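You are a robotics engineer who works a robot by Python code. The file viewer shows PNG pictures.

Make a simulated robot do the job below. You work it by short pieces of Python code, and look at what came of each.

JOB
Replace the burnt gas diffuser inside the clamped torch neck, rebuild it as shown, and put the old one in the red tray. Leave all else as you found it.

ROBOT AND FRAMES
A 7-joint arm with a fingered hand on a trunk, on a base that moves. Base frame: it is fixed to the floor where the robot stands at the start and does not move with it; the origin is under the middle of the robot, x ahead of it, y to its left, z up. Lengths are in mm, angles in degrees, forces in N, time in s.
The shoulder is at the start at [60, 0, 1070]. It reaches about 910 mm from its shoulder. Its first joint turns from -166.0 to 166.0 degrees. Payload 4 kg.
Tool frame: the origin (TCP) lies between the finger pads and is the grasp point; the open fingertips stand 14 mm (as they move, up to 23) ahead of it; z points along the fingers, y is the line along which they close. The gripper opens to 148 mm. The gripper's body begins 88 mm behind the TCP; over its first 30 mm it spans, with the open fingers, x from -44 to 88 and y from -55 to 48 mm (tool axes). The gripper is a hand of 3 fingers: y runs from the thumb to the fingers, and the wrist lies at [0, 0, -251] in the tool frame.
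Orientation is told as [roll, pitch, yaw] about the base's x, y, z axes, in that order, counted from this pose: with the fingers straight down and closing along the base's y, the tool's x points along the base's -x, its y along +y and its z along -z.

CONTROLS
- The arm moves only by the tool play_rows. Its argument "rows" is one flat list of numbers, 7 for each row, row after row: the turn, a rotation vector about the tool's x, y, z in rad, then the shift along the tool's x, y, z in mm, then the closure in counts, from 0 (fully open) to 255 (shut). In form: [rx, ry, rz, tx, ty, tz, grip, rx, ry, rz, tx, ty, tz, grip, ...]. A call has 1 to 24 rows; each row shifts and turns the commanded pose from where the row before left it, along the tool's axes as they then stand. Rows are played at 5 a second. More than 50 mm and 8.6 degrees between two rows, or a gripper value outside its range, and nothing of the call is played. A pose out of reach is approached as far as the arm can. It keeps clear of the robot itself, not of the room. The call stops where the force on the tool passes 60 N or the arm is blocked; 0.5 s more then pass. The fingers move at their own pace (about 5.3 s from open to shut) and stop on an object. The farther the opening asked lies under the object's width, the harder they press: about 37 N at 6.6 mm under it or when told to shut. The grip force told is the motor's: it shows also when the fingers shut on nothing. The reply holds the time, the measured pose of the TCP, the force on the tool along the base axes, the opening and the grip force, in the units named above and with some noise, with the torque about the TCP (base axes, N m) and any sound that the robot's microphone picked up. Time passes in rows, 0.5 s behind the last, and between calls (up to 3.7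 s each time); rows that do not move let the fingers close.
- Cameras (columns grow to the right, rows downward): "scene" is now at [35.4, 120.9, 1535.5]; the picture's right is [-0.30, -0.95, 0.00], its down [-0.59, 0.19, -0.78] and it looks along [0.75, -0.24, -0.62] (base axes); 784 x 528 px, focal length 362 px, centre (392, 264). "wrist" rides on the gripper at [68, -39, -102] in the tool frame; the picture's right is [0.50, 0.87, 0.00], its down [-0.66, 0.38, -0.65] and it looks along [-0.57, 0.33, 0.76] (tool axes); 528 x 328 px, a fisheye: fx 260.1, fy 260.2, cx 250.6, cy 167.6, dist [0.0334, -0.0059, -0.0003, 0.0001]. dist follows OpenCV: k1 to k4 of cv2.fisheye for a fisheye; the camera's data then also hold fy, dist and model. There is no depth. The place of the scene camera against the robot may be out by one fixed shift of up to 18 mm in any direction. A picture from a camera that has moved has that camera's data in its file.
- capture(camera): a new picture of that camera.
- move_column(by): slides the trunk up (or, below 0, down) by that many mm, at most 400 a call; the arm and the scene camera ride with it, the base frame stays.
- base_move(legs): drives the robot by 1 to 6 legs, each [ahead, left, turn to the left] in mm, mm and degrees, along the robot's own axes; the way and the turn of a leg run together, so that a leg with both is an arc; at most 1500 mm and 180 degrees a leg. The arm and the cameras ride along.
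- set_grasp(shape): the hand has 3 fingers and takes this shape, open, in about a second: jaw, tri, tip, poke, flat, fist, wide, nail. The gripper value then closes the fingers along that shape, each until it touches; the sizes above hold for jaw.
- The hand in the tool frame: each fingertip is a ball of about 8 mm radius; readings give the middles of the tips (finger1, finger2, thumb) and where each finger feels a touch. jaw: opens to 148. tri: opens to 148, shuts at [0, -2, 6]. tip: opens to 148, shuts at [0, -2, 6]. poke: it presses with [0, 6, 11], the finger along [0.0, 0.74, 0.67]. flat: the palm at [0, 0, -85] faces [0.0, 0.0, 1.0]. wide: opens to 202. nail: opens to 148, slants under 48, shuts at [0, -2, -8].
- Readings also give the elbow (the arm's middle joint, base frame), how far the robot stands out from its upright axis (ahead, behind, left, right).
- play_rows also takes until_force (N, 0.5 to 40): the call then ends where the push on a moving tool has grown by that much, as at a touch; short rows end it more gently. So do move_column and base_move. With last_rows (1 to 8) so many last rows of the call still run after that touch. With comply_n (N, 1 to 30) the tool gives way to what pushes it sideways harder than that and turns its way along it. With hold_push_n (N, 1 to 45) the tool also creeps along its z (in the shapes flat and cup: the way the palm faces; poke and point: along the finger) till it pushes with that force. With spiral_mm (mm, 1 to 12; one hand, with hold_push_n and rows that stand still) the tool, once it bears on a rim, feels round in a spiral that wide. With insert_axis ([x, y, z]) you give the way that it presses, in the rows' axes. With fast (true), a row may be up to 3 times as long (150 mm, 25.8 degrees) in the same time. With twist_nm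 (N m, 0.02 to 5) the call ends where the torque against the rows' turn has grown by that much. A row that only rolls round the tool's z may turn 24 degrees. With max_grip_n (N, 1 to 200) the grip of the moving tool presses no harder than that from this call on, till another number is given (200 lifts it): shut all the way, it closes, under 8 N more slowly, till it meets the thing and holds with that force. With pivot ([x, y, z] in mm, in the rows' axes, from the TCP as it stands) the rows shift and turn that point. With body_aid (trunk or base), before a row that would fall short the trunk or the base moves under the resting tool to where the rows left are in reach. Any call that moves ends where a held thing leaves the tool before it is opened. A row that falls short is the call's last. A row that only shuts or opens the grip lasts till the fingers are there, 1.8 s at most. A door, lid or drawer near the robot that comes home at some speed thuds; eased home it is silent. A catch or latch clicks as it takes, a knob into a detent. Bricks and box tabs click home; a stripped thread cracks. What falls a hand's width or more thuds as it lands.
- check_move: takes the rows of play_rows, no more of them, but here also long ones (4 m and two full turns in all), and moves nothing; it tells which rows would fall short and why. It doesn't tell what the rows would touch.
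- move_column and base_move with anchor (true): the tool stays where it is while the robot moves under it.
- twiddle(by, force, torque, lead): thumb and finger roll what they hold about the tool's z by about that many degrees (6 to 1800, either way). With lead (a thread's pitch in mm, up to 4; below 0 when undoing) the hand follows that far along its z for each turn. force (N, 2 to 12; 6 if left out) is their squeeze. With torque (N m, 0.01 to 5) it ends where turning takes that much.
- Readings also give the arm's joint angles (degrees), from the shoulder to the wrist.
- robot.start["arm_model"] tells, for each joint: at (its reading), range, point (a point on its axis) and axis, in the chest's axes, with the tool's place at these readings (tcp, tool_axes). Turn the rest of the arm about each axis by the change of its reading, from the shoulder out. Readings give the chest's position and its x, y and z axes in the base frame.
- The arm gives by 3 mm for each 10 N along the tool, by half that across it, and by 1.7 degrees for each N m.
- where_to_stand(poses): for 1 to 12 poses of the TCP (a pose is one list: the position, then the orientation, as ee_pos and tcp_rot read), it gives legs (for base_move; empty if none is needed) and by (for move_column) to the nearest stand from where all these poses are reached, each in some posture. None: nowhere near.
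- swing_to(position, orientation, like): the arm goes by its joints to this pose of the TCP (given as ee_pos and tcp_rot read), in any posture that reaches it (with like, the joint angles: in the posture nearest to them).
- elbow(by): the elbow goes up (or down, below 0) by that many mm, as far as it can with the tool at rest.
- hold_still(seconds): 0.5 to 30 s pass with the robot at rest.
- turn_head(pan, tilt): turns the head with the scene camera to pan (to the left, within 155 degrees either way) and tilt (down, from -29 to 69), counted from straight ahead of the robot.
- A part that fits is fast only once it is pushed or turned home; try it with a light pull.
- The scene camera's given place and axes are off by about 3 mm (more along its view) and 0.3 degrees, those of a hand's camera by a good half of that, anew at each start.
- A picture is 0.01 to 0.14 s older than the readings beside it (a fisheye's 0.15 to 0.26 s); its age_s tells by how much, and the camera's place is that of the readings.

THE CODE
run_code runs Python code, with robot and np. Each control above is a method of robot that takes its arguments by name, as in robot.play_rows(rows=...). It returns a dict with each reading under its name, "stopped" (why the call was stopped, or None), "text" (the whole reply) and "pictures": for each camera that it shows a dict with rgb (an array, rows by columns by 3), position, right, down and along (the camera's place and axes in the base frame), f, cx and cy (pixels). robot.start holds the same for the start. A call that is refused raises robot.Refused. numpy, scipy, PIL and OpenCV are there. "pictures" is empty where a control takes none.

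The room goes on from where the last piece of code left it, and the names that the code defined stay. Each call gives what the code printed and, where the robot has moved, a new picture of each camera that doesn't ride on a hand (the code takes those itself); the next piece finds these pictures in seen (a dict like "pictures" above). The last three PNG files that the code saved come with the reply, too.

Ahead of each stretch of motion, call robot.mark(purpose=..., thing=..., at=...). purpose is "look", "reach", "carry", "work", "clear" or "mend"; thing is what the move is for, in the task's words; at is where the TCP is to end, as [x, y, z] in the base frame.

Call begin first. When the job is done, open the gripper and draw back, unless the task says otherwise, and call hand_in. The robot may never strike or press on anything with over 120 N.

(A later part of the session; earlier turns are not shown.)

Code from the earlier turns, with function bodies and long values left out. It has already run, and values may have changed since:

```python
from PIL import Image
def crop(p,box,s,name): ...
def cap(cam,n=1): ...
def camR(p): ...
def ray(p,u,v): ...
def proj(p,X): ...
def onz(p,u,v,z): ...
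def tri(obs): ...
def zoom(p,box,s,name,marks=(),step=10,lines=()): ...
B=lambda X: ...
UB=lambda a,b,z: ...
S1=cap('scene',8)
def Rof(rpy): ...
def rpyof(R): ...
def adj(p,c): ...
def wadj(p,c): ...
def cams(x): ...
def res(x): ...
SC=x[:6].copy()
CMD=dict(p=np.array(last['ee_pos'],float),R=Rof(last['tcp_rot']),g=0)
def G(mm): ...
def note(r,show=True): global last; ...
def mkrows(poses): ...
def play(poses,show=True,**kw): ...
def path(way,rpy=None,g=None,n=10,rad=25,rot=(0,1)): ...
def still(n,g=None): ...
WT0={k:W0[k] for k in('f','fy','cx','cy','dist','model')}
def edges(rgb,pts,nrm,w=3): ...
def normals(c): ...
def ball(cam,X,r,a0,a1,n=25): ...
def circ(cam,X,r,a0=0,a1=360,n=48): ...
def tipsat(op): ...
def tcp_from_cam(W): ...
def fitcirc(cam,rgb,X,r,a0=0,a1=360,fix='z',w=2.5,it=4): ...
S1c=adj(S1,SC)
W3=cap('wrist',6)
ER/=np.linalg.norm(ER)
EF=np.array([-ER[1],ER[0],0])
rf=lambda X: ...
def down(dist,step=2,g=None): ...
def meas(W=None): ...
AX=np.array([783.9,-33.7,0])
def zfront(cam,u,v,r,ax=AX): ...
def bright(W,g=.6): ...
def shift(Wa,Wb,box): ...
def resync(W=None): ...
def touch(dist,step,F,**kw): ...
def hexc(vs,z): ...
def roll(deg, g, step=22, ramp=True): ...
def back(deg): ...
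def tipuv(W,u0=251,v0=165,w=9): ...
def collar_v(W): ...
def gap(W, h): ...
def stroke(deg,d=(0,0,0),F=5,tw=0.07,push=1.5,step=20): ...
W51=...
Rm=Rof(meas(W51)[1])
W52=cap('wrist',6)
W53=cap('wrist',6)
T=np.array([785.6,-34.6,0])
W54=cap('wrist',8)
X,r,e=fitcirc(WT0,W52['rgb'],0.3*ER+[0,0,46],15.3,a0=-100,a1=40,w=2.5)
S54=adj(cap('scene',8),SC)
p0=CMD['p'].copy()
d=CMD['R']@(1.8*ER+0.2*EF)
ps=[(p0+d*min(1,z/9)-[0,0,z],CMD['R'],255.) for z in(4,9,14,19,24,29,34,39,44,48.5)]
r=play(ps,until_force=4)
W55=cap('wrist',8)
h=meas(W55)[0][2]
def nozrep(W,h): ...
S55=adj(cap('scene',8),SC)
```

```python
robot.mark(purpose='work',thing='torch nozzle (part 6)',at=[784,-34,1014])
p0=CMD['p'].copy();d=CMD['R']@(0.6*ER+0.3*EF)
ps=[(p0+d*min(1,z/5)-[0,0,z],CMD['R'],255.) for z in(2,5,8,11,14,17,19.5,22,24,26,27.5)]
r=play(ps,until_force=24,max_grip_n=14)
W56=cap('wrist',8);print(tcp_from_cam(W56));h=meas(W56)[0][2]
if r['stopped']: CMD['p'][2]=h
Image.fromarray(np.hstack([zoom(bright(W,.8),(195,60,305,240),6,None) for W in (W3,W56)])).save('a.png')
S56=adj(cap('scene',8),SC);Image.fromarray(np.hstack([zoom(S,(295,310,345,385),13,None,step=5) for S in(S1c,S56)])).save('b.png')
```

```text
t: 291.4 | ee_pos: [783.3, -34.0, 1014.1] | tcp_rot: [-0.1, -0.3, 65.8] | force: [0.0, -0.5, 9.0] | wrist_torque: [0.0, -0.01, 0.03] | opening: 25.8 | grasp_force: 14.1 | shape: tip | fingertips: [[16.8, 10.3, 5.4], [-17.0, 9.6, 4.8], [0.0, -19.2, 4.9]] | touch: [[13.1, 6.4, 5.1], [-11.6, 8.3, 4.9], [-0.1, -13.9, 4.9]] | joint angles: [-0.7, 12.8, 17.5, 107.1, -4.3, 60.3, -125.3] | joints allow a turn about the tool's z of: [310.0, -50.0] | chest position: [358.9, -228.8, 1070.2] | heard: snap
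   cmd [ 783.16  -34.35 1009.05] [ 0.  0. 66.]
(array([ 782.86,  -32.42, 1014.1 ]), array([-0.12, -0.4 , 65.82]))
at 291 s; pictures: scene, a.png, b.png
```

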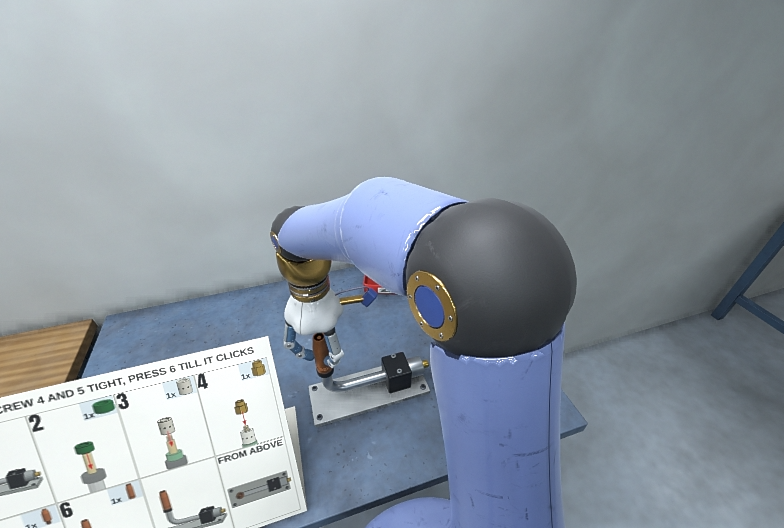

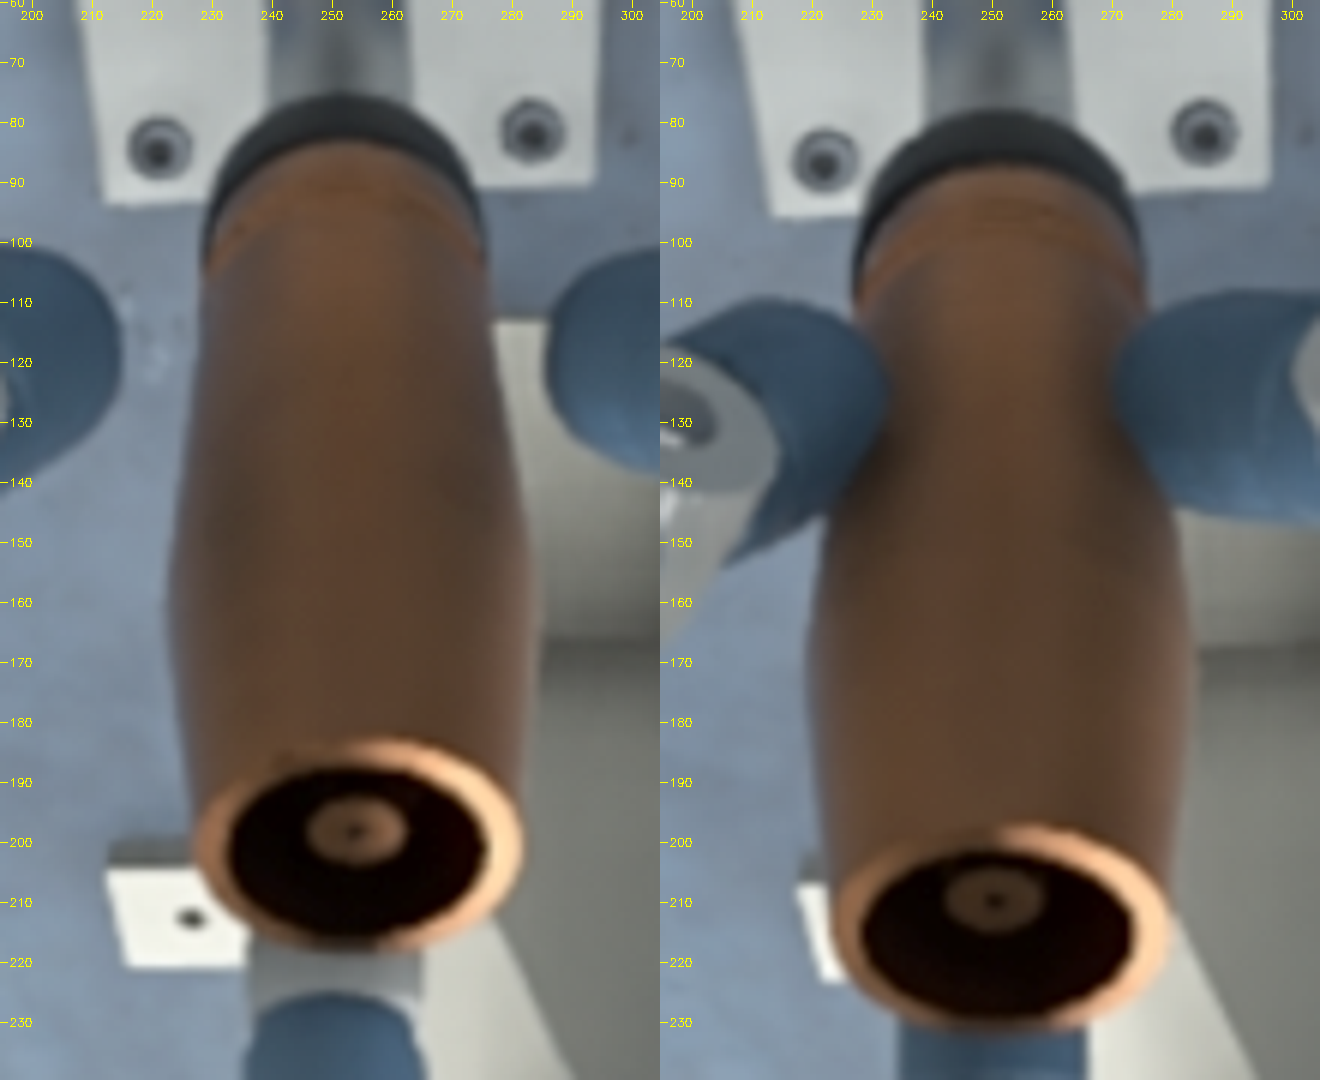

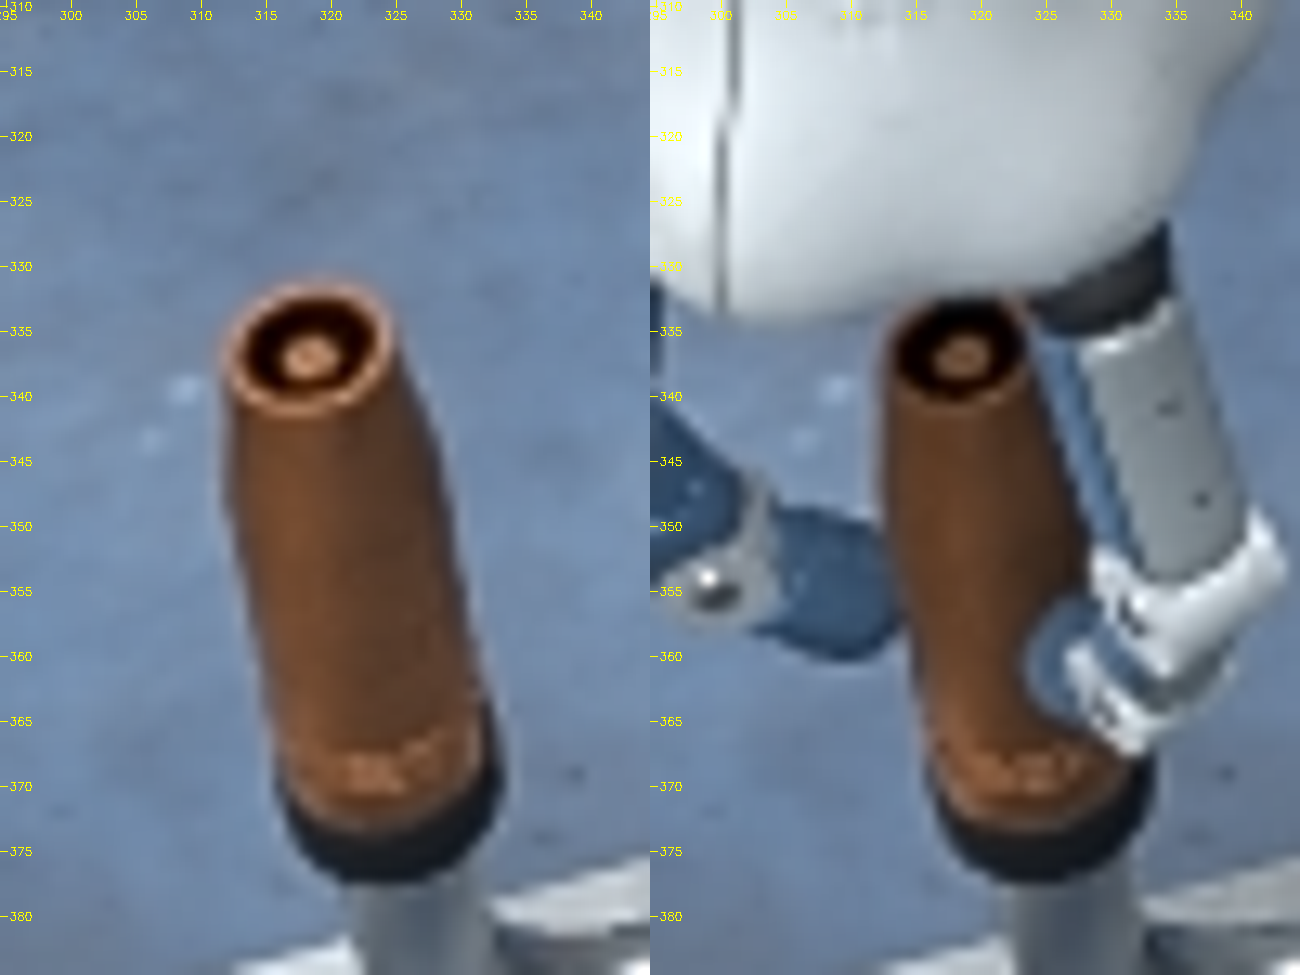

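```python
r=play([(CMD['p']+[0,0,z],CMD['R'],255.) for z in(3,5.5,7.3)])
W57=cap('wrist',8);print(tcp_from_cam(W57))
Image.fromarray(np.hstack([zoom(bright(W,.8),(195,60,305,240),6,None) for W in (W56,W57)])).save('a.png')
for k,b in {'collar':(238,73,264,82),'nozzle foot':(240,83,262,92),'tip':(241,203,260,217)}.items(): print(k,shift(W56,W57,b))
```

```text
t: 292.3 | ee_pos: [783.4, -35.3, 1015.2] | tcp_rot: [0.0, -0.2, 65.8] | force: [-0.2, -0.4, -8.3] | wrist_torque: [-0.03, -0.06, 0.05] | opening: 25.3 | grasp_force: 14.4 | shape: tip | fingertips: [[16.8, 10.3, 5.4], [-17.0, 9.6, 4.8], [-0.3, -19.0, 6.0]] | touch: [[12.9, 6.7, 4.8], [-11.8, 7.6, 5.1], [-1.2, -13.4, 6.4]] | joint angles: [-0.7, 12.7, 17.5, 106.9, -4.2, 60.8, -125.4] | joints allow a turn about the tool's z of: [310.0, -50.0] | chest position: [359.5, -228.5, 1070.0]
   cmd [ 783.16  -34.35 1016.35] [ 0.  0. 66.]
(array([ 783.86,  -33.94, 1015.09]), array([-0.06, -0.36, 65.74]))
collar (array([-0.42, -0.12]), 0.9982489826630759)
nozzle foot (array([-0.27, -0.91]), 0.9948790777749662)
tip (array([ 0.08, -0.82]), 0.9675012292692862)
at 292 s; pictures: scene, a.png
```

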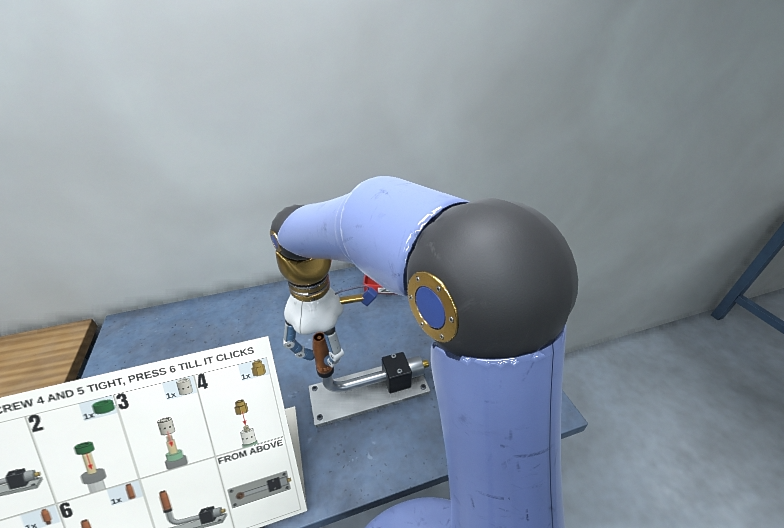

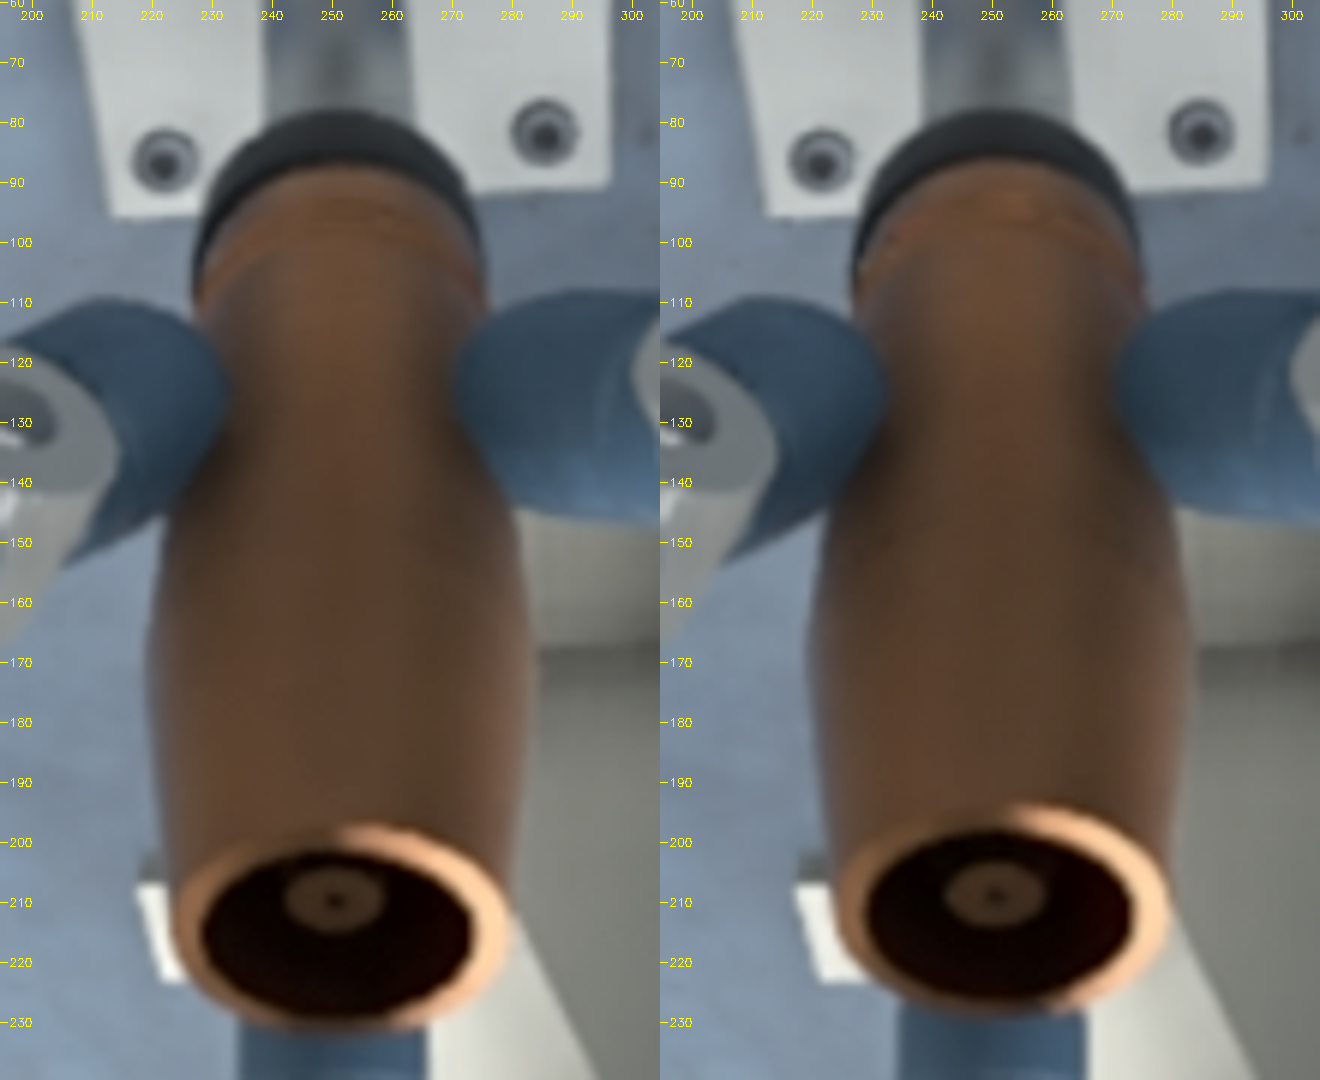

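```python
robot.mark(purpose='clear',thing='torch nozzle (part 6)',at=[720,-260,1150])
p0=CMD['p'].copy();pre=[(p0-[0,0,2.5],CMD['R'].copy(),G(46))]*3
CMD['p']=pre[-1][0];ps=path([p0+[0.5,0,115],[720,-260,1150]],[0,0,40],g=G(46),n=13,rad=45,rot=(.3,1));CMD['p']=p0
ps=[(p,R,G(70) if p[1]<-100 else g) for p,R,g in ps]
play(pre+ps)
S58=adj(cap('scene',12),SC);W58=cap('wrist',6)
print('nozzle top vs start',shift(S1,S58,(308,328,329,345)),'collar',shift(S1,S58,(313,364,336,381)),'tray',shift(S1,S58,(360,282,422,298)),'card',shift(S1,S58,(220,332,275,365)))
Image.fromarray(np.hstack([zoom(S,(295,250,440,455),5,None,step=20) for S in(S1,S58)])).save('a.png')
zoom(W58,(0,0,528,328),3,'b.png',step=40)
```

```text
t: 295.8 | ee_pos: [718.2, -260.0, 1151.2] | tcp_rot: [-0.1, -0.3, 39.5] | force: [-0.1, 0.2, -0.3] | wrist_torque: [0.01, -0.01, 0.0] | opening: 69.6 | grasp_force: 0.0 | shape: tip | fingertips: [[36.7, 20.8, 6.7], [-37.3, 20.6, 6.5], [0.1, -43.1, 6.3]] | joint angles: [16.9, -10.4, -1.7, 107.9, 0.0, 82.2, -137.5] | joints allow a turn about the tool's z of: [320.0, -40.0] | chest position: [359.1, -228.7, 1070.2]
   cmd [ 720. -260. 1150.] [ 0.  0. 40.]
nozzle top vs start (array([0.26, 0.05]), 0.9871228535110393) collar (array([ 0.25, -0.18]), 0.9757448166710775) tray (array([-0.23,  0.1 ]), 0.8250569233734365) card (array([ 0.34, -0.19]), 0.974775986604089)
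at 296 s; pictures: scene, a.png, b.png
```

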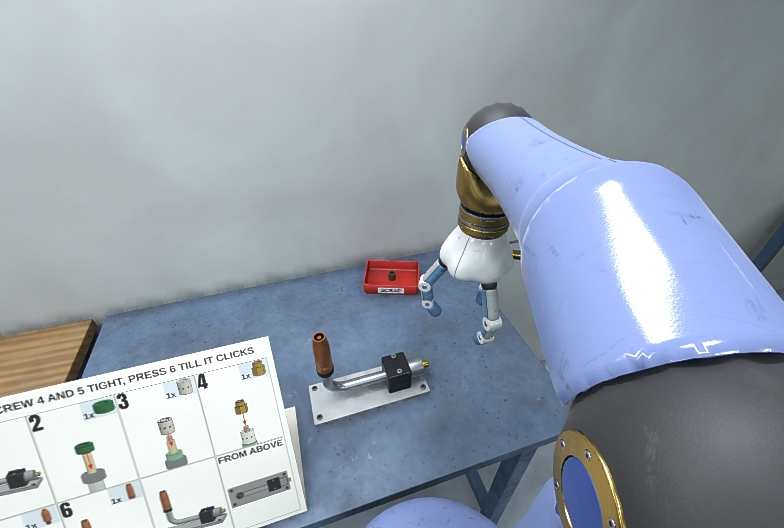

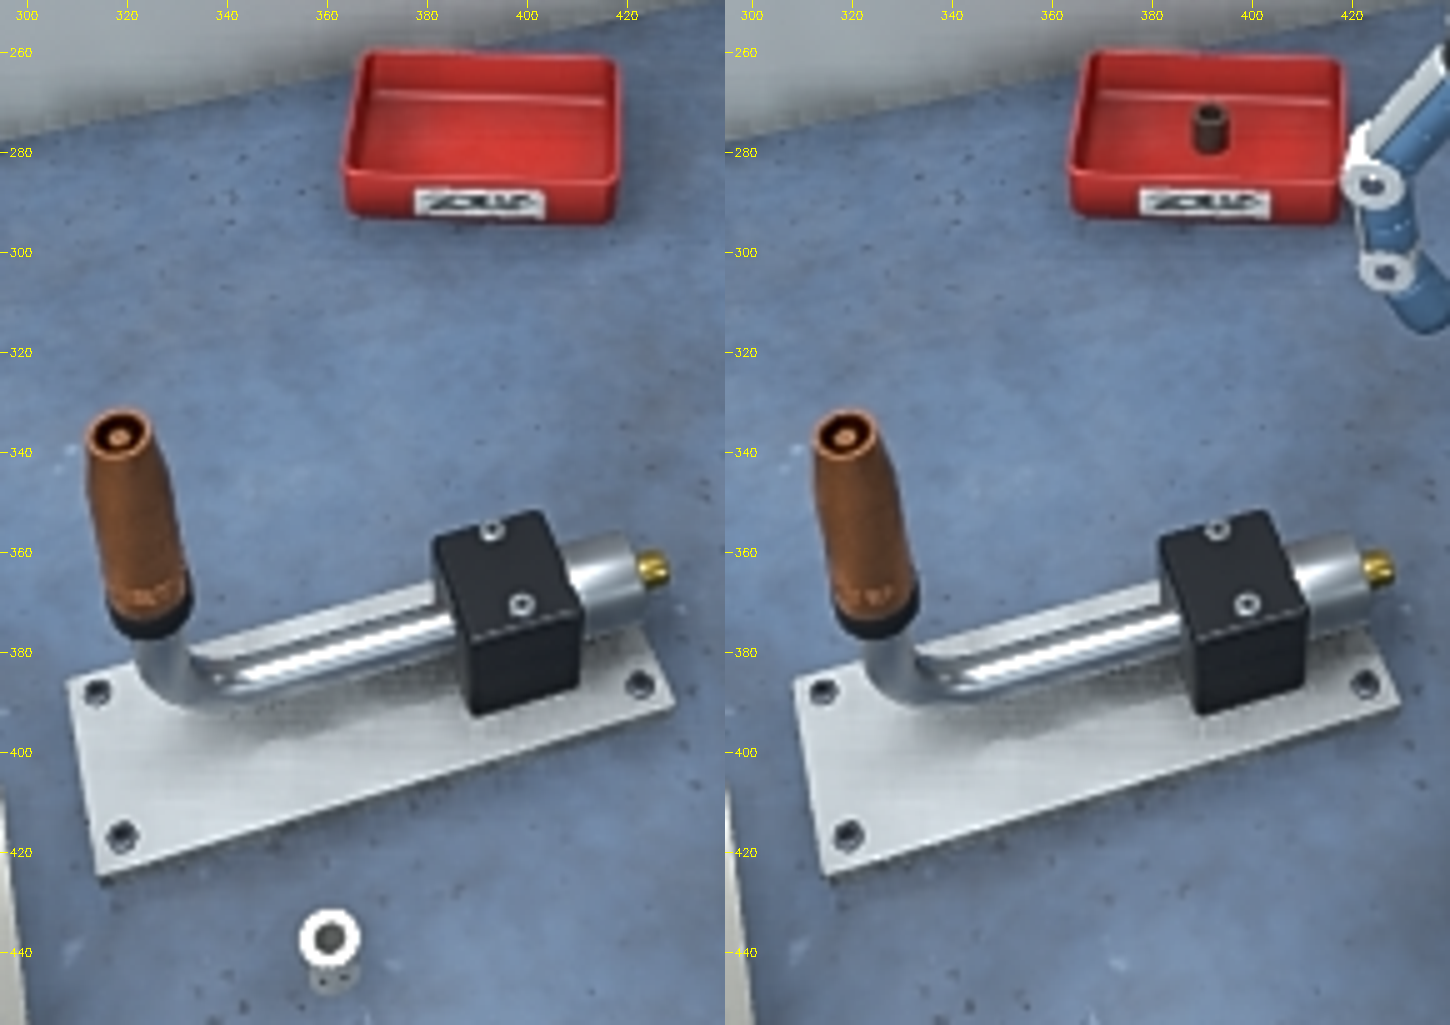

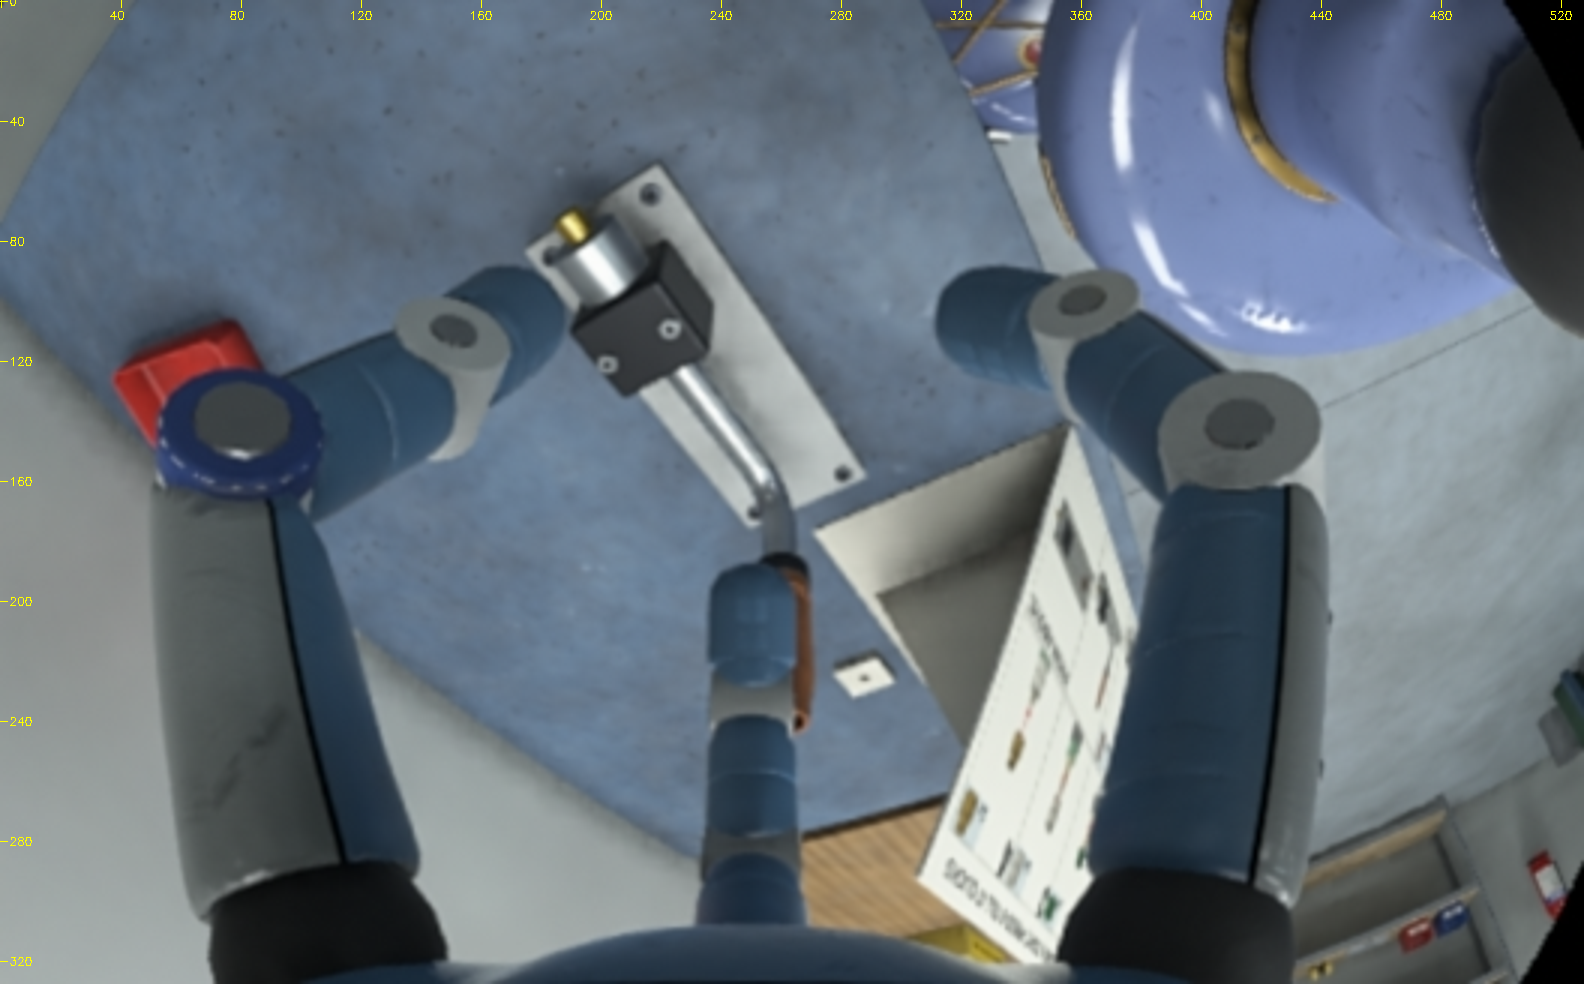

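Request:
hand_in()

```text
Handed in.
```

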